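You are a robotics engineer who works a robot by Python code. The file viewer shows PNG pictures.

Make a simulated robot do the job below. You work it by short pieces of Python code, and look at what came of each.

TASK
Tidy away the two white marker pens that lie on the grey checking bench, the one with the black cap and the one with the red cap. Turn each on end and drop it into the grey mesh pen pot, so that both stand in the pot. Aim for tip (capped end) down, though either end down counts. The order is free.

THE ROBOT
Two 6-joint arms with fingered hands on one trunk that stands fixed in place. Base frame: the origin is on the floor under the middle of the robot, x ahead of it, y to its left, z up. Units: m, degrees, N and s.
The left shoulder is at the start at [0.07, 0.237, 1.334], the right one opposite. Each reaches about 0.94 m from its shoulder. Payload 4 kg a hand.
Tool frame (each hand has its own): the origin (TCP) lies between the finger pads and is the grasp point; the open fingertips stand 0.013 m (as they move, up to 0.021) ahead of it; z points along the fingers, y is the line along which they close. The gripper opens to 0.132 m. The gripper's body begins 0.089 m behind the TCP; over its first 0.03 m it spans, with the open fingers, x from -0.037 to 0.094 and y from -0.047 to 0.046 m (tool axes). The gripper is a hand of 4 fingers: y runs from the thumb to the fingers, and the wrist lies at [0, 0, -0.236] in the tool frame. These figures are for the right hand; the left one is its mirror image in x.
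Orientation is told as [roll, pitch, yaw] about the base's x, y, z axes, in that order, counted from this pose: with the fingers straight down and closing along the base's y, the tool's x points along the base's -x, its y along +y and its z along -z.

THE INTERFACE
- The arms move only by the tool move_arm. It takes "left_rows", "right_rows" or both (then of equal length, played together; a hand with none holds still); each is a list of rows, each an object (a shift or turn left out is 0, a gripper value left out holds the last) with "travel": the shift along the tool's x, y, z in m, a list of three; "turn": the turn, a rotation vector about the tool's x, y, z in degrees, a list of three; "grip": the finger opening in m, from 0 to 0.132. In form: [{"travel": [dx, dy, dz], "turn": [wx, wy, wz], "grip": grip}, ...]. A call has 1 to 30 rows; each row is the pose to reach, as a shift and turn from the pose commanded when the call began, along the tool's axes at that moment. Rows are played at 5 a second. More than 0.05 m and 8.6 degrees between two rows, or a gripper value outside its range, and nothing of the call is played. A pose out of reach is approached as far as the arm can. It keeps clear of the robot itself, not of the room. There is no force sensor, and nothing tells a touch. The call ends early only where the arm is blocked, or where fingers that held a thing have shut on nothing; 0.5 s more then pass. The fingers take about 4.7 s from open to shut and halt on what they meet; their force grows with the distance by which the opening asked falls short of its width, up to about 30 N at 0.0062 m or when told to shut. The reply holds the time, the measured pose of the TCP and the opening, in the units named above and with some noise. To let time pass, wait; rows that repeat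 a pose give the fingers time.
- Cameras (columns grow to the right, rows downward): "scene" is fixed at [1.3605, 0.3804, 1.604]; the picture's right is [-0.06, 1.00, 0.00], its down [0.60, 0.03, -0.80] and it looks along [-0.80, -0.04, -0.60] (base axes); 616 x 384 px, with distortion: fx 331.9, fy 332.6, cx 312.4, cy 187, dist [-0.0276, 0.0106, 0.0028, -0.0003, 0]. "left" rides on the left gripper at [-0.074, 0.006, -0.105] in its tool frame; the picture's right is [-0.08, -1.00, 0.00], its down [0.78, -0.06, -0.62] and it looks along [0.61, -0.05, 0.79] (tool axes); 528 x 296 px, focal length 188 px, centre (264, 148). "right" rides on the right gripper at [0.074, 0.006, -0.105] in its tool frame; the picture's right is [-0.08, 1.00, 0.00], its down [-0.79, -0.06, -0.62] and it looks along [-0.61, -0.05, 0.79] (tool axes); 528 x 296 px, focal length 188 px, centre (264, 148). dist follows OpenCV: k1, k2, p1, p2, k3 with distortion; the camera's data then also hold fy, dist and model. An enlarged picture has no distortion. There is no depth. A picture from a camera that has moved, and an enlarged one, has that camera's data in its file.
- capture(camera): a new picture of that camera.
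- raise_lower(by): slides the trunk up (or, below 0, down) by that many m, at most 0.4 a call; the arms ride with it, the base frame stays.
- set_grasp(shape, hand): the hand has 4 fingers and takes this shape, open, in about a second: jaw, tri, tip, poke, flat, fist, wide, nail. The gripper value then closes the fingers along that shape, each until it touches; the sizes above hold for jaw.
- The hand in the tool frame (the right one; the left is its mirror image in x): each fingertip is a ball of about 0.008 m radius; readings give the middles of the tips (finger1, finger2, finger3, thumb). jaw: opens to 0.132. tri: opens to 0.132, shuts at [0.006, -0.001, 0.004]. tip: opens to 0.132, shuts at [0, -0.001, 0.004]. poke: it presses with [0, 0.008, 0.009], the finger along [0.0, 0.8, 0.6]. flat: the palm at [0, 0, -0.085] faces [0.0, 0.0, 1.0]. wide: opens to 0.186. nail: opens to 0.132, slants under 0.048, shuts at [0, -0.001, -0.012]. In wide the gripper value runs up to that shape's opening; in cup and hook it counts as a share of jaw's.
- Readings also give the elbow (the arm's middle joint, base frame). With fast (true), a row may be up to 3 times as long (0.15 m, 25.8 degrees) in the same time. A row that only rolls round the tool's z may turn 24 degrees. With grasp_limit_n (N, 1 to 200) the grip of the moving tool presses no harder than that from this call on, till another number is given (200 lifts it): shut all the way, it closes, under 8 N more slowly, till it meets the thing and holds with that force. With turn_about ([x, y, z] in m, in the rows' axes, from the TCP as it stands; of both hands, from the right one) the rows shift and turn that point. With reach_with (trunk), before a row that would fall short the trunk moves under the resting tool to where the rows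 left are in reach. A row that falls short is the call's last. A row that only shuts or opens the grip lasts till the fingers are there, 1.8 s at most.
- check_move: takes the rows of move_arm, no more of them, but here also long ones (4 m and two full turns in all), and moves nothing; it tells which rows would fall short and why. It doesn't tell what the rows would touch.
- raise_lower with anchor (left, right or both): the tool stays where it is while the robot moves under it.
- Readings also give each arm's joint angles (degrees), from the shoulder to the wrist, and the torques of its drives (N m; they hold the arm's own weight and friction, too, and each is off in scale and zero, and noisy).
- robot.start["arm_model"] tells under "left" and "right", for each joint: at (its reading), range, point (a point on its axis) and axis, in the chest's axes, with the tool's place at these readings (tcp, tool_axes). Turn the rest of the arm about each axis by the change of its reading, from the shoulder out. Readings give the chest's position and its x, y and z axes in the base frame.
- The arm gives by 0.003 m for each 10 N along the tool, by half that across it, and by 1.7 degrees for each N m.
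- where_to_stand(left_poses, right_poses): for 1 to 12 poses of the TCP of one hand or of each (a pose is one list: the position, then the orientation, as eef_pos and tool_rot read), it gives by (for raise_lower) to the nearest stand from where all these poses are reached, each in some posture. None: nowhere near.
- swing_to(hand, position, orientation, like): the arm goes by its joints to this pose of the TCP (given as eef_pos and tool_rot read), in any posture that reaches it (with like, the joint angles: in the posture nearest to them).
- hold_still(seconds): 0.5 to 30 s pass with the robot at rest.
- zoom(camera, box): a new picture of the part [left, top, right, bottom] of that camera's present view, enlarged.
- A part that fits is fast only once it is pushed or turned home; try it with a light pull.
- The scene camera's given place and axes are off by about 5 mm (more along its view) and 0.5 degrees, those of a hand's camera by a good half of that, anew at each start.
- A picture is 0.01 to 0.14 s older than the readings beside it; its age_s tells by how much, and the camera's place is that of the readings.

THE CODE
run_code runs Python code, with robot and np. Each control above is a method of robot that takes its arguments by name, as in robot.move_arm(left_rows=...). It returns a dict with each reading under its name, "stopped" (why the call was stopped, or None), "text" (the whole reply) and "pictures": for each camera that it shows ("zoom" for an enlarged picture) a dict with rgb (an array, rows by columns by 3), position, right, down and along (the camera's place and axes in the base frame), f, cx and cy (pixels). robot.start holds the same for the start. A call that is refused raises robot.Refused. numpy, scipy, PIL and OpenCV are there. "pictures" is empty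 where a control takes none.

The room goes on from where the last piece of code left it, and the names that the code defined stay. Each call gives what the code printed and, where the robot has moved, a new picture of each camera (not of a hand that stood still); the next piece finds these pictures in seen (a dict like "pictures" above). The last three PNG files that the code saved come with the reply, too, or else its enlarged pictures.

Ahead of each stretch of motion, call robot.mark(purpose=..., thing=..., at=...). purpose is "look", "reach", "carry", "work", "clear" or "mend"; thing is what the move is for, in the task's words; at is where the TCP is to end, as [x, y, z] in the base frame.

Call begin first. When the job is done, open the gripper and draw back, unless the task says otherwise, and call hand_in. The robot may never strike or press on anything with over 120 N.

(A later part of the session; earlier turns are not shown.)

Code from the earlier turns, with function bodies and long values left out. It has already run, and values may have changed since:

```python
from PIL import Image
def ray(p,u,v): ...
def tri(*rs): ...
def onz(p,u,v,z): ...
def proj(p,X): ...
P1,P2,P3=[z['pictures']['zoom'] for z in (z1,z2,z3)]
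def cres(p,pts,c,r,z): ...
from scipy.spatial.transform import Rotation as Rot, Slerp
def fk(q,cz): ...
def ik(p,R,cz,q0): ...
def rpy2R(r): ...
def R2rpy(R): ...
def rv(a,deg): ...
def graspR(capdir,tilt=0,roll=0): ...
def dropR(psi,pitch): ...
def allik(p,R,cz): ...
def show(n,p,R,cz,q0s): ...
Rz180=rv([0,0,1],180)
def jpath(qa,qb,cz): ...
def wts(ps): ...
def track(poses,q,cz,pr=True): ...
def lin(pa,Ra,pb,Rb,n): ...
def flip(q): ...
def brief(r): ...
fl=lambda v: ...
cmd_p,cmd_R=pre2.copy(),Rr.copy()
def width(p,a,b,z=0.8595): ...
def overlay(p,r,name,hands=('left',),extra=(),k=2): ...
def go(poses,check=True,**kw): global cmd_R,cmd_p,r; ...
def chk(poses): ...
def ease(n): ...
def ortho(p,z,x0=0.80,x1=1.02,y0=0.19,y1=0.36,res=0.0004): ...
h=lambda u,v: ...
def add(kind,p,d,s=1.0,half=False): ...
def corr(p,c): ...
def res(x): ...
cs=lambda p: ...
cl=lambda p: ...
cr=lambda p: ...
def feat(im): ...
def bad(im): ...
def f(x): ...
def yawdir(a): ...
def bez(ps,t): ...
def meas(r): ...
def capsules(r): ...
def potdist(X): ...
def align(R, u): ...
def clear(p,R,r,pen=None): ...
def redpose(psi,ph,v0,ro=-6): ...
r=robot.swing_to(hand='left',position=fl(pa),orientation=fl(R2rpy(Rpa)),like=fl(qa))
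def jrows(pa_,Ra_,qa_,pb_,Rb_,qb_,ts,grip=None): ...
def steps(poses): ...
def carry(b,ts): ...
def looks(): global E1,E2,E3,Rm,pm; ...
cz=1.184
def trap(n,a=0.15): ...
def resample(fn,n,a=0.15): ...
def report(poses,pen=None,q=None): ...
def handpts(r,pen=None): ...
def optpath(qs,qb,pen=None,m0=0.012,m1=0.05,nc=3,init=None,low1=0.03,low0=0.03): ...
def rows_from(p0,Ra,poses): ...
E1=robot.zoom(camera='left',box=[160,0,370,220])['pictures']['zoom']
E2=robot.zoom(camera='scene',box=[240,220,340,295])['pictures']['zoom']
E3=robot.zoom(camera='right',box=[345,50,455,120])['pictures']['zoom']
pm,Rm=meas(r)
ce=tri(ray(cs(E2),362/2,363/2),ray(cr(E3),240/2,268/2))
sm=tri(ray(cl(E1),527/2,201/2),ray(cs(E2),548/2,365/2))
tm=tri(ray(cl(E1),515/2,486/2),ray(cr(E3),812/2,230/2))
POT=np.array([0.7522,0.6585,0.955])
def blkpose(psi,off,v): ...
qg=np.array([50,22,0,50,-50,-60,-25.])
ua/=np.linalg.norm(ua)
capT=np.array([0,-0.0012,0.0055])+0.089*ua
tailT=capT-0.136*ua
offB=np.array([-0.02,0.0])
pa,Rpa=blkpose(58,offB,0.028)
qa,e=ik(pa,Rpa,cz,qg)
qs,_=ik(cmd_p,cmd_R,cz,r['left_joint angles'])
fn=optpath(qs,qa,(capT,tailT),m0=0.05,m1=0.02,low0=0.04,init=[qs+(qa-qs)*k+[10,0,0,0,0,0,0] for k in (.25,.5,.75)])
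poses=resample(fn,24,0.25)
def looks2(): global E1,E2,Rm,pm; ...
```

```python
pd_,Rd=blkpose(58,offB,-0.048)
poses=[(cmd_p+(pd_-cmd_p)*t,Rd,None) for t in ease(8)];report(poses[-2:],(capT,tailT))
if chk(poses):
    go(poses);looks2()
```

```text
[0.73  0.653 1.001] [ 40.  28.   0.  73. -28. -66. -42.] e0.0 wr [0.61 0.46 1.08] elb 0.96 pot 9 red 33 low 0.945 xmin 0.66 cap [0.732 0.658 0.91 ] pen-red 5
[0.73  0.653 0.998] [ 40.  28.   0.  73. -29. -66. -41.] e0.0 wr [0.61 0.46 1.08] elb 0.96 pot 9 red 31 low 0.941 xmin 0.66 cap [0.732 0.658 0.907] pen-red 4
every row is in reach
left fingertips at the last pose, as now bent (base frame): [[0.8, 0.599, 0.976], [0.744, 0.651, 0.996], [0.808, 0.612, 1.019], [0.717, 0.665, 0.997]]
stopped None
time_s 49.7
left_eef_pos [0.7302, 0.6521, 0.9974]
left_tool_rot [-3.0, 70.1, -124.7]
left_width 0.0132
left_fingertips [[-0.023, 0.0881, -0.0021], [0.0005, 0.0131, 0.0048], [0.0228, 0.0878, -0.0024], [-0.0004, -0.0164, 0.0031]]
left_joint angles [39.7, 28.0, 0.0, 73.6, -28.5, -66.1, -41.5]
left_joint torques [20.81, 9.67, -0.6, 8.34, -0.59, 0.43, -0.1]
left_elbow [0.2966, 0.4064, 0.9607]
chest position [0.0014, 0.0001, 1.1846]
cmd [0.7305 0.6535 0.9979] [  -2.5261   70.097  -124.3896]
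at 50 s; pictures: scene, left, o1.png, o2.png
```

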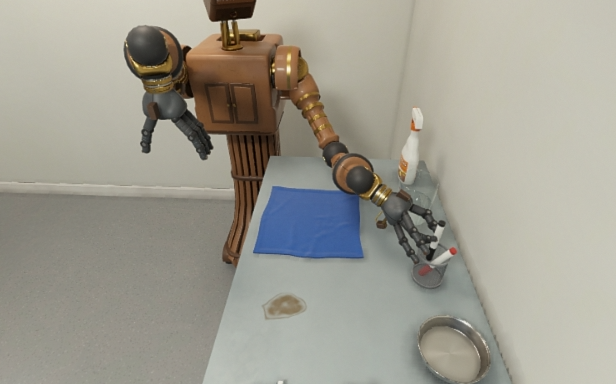

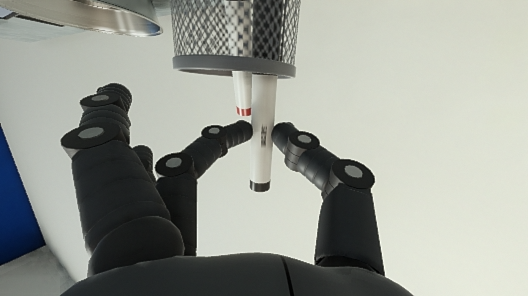

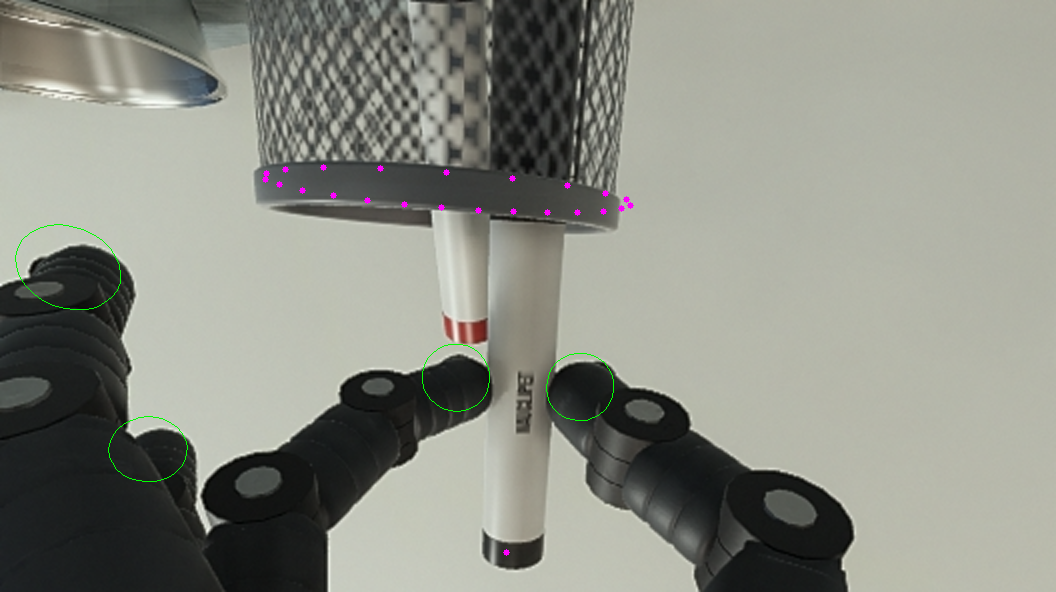

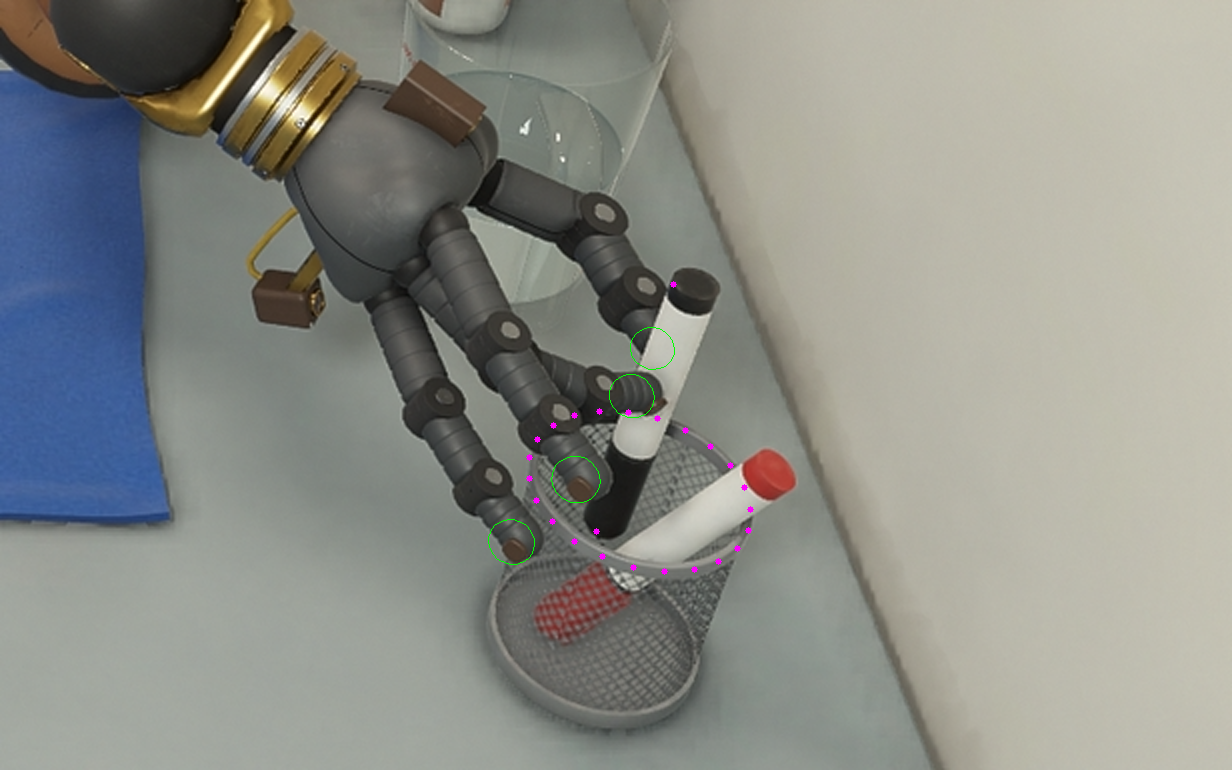

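```python
back=cmd_p+[-0.04,-0.13,0.13]
robot.mark(purpose='clear',thing='white marker pen with the black cap',at=fl(back))
go([(cmd_p,cmd_R,0.045)]);looks2()
```

```text
stopped None
time_s 51.4
left_eef_pos [0.73, 0.6535, 0.9983]
left_tool_rot [-2.9, 70.2, -124.7]
left_width 0.0446
left_fingertips [[-0.023, 0.0999, -0.0107], [-0.0007, 0.0304, 0.0055], [0.0228, 0.1038, -0.0116], [0.0003, -0.0326, 0.0037]]
left_joint angles [39.7, 27.9, 0.0, 73.6, -28.6, -66.1, -41.5]
left_joint torques [20.86, 8.94, -0.61, 8.12, -0.61, 0.5, -0.07]
left_elbow [0.2963, 0.4079, 0.9635]
chest position [0.0008, -0.0008, 1.185]
cmd [0.7305 0.6535 0.9979] [  -2.5261   70.097  -124.3896]
at 51 s; pictures: scene, left, o1.png, o2.png
```

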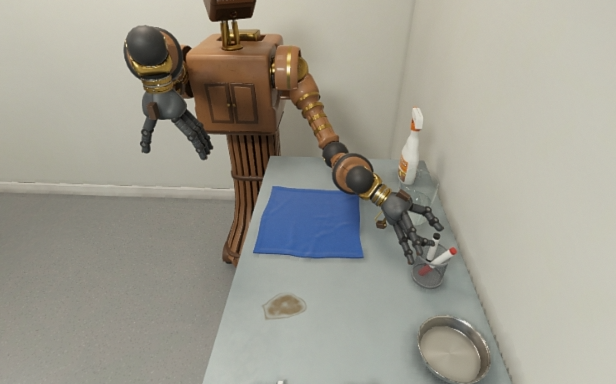

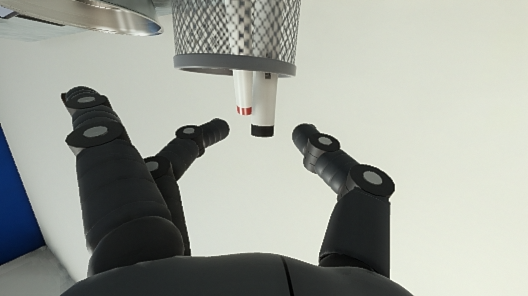

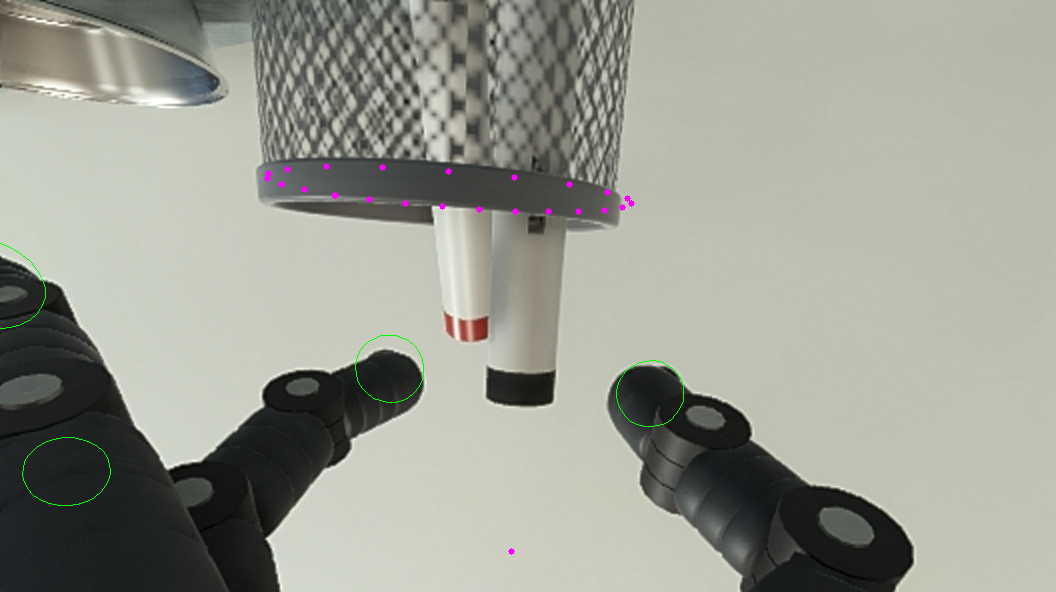

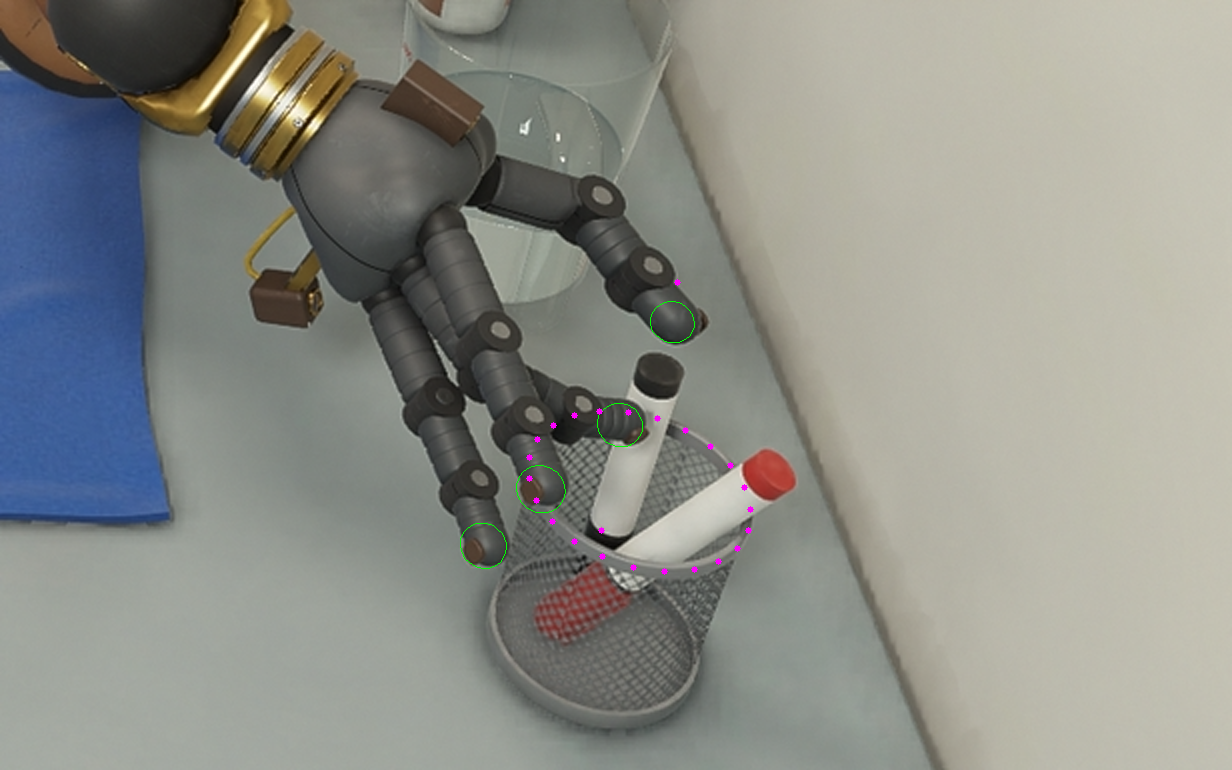

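```python
n=12
poses=[(bez([cmd_p,cmd_p+[-0.012,-0.03,0.07],back],t),cmd_R,min(0.132,0.045+0.087*(i+1)/11)) for i,t in enumerate(ease(n))]
report(poses)
if chk(poses): go(poses)
Z1=robot.zoom(camera='scene',box=[380,215,480,305])['pictures']['zoom']
print('black top',onz(cs(E2),659/2,372/2,1.0),tri(ray(cs(E2),659/2,372/2),ray(cl(E1),520/2,398/2)))
Image.fromarray(np.hstack([P2['rgb'],Z1['rgb']])).save('o1.png')
now=robot.capture(camera='scene')['pictures']['scene']
Image.fromarray(np.hstack([robot.start['pictures']['scene']['rgb'],now['rgb']])).save('o2.png')
```

```text
[0.73  0.652 1.001] [ 40.  28.   0.  74. -29. -66. -42.] e0.0 wr [0.61 0.46 1.08] elb 0.96 pot 32 red 36 low 0.944 xmin 0.66
[0.729 0.649 1.008] [ 40.  28.   0.  75. -28. -67. -42.] e0.0 wr [0.61 0.46 1.09] elb 0.96 pot 40 red 42 low 0.952 xmin 0.65
[0.726 0.642 1.019] [ 40.  28.   0.  77. -28. -69. -44.] e0.0 wr [0.61 0.45 1.1 ] elb 0.96 pot 50 red 53 low 0.963 xmin 0.65
[0.723 0.633 1.033] [ 41.  27.   0.  79. -28. -72. -45.] e0.0 wr [0.61 0.44 1.11] elb 0.96 pot 63 red 68 low 0.977 xmin 0.65
[0.719 0.621 1.049] [ 41.  26.   0.  82. -28. -74. -47.] e0.0 wr [0.6  0.43 1.13] elb 0.96 pot 79 red 87 low 0.993 xmin 0.64
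[0.714 0.606 1.065] [ 42.  25.   0.  85. -29. -77. -48.] e0.0 wr [0.6  0.42 1.15] elb 0.96 pot 97 red 109 low 1.009 xmin 0.64
[0.709 0.589 1.081] [ 42.  24.   0.  88. -30. -80. -50.] e0.0 wr [0.59 0.4  1.16] elb 0.96 pot 117 red 133 low 1.025 xmin 0.63
[0.704 0.571 1.096] [ 43.  22.   0.  90. -32. -83. -52.] e0.0 wr [0.59 0.38 1.18] elb 0.96 pot 138 red 156 low 1.040 xmin 0.63
[0.699 0.553 1.109] [ 44.  20.   0.  93. -34. -85. -54.] e0.0 wr [0.58 0.36 1.19] elb 0.96 pot 157 red 177 low 1.052 xmin 0.62
[0.695 0.538 1.119] [ 44.  18.   0.  95. -35. -87. -56.] e0.0 wr [0.58 0.35 1.2 ] elb 0.96 pot 173 red 195 low 1.062 xmin 0.62
[0.692 0.527 1.125] [ 45.  17.   0.  96. -37. -88. -57.] e0.0 wr [0.57 0.34 1.21] elb 0.96 pot 183 red 207 low 1.069 xmin 0.62
[0.69  0.523 1.128] [ 45.  16.   0.  96. -37. -89. -57.] e0.0 wr [0.57 0.33 1.21] elb 0.96 pot 187 red 211 low 1.071 xmin 0.62
every row is in reach
left fingertips at the last pose, as now bent (base frame): [[0.766, 0.456, 1.108], [0.718, 0.512, 1.126], [0.776, 0.466, 1.152], [0.665, 0.544, 1.127]]
stopped None
time_s 55.0
left_eef_pos [0.69, 0.524, 1.1291]
left_tool_rot [-2.9, 70.2, -124.7]
left_width 0.1317
left_fingertips [[-0.0223, 0.0995, -0.0088], [-0.0003, 0.074, 0.0046], [0.0235, 0.1024, -0.0117], [0.0005, -0.0765, 0.0033]]
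left_joint angles [44.8, 16.0, 0.0, 96.4, -37.4, -88.8, -57.5]
left_joint torques [20.75, 4.35, -0.63, 5.84, -0.58, 0.71, -0.02]
left_elbow [0.3351, 0.3348, 0.963]
chest position [0.0006, -0.0009, 1.185]
cmd [0.6905 0.5235 1.1279] [  -2.5261   70.097  -124.3896]
black top [0.7343 0.6608 1.    ] (array([0.7339, 0.6609, 1.0009]), [0.0009634169224362421, 0.0009634169224365355])
at 55 s; pictures: scene, left, o1.png, o2.png
```

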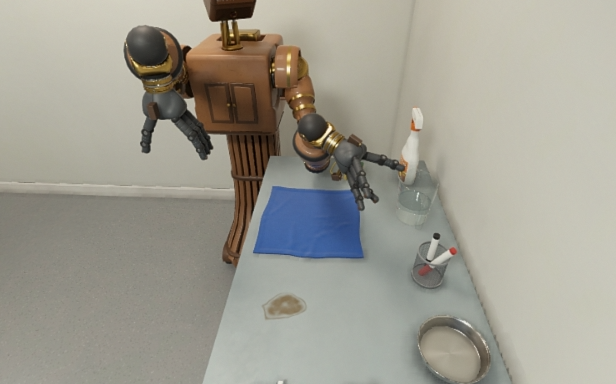

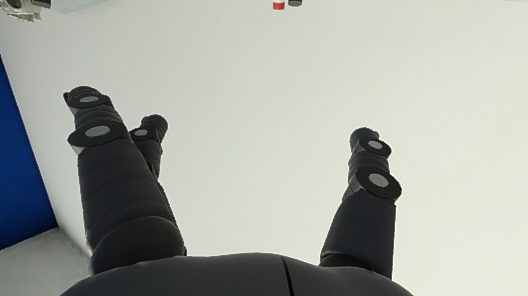

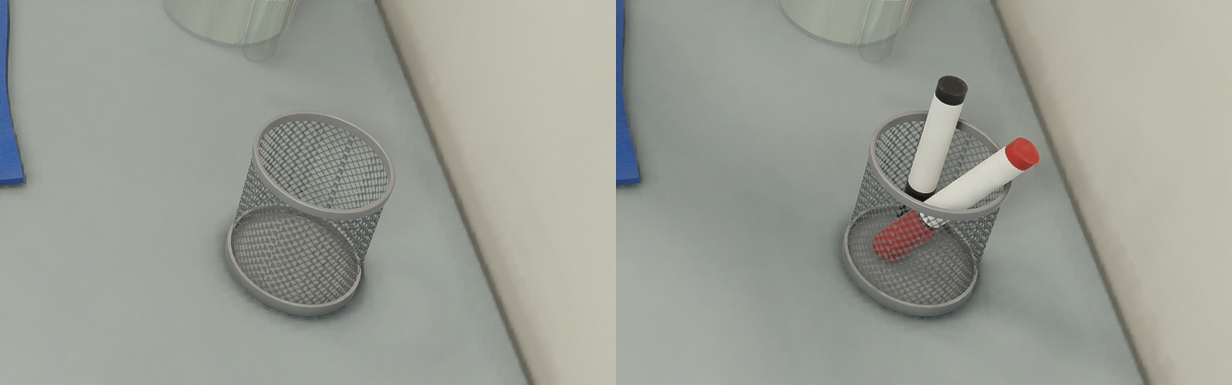

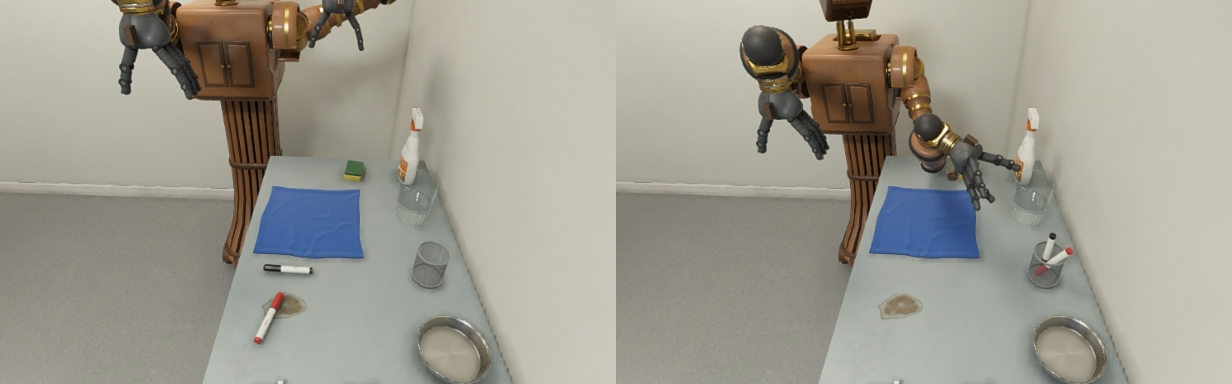

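Request:
hand_in()

```text
Handed in.
```

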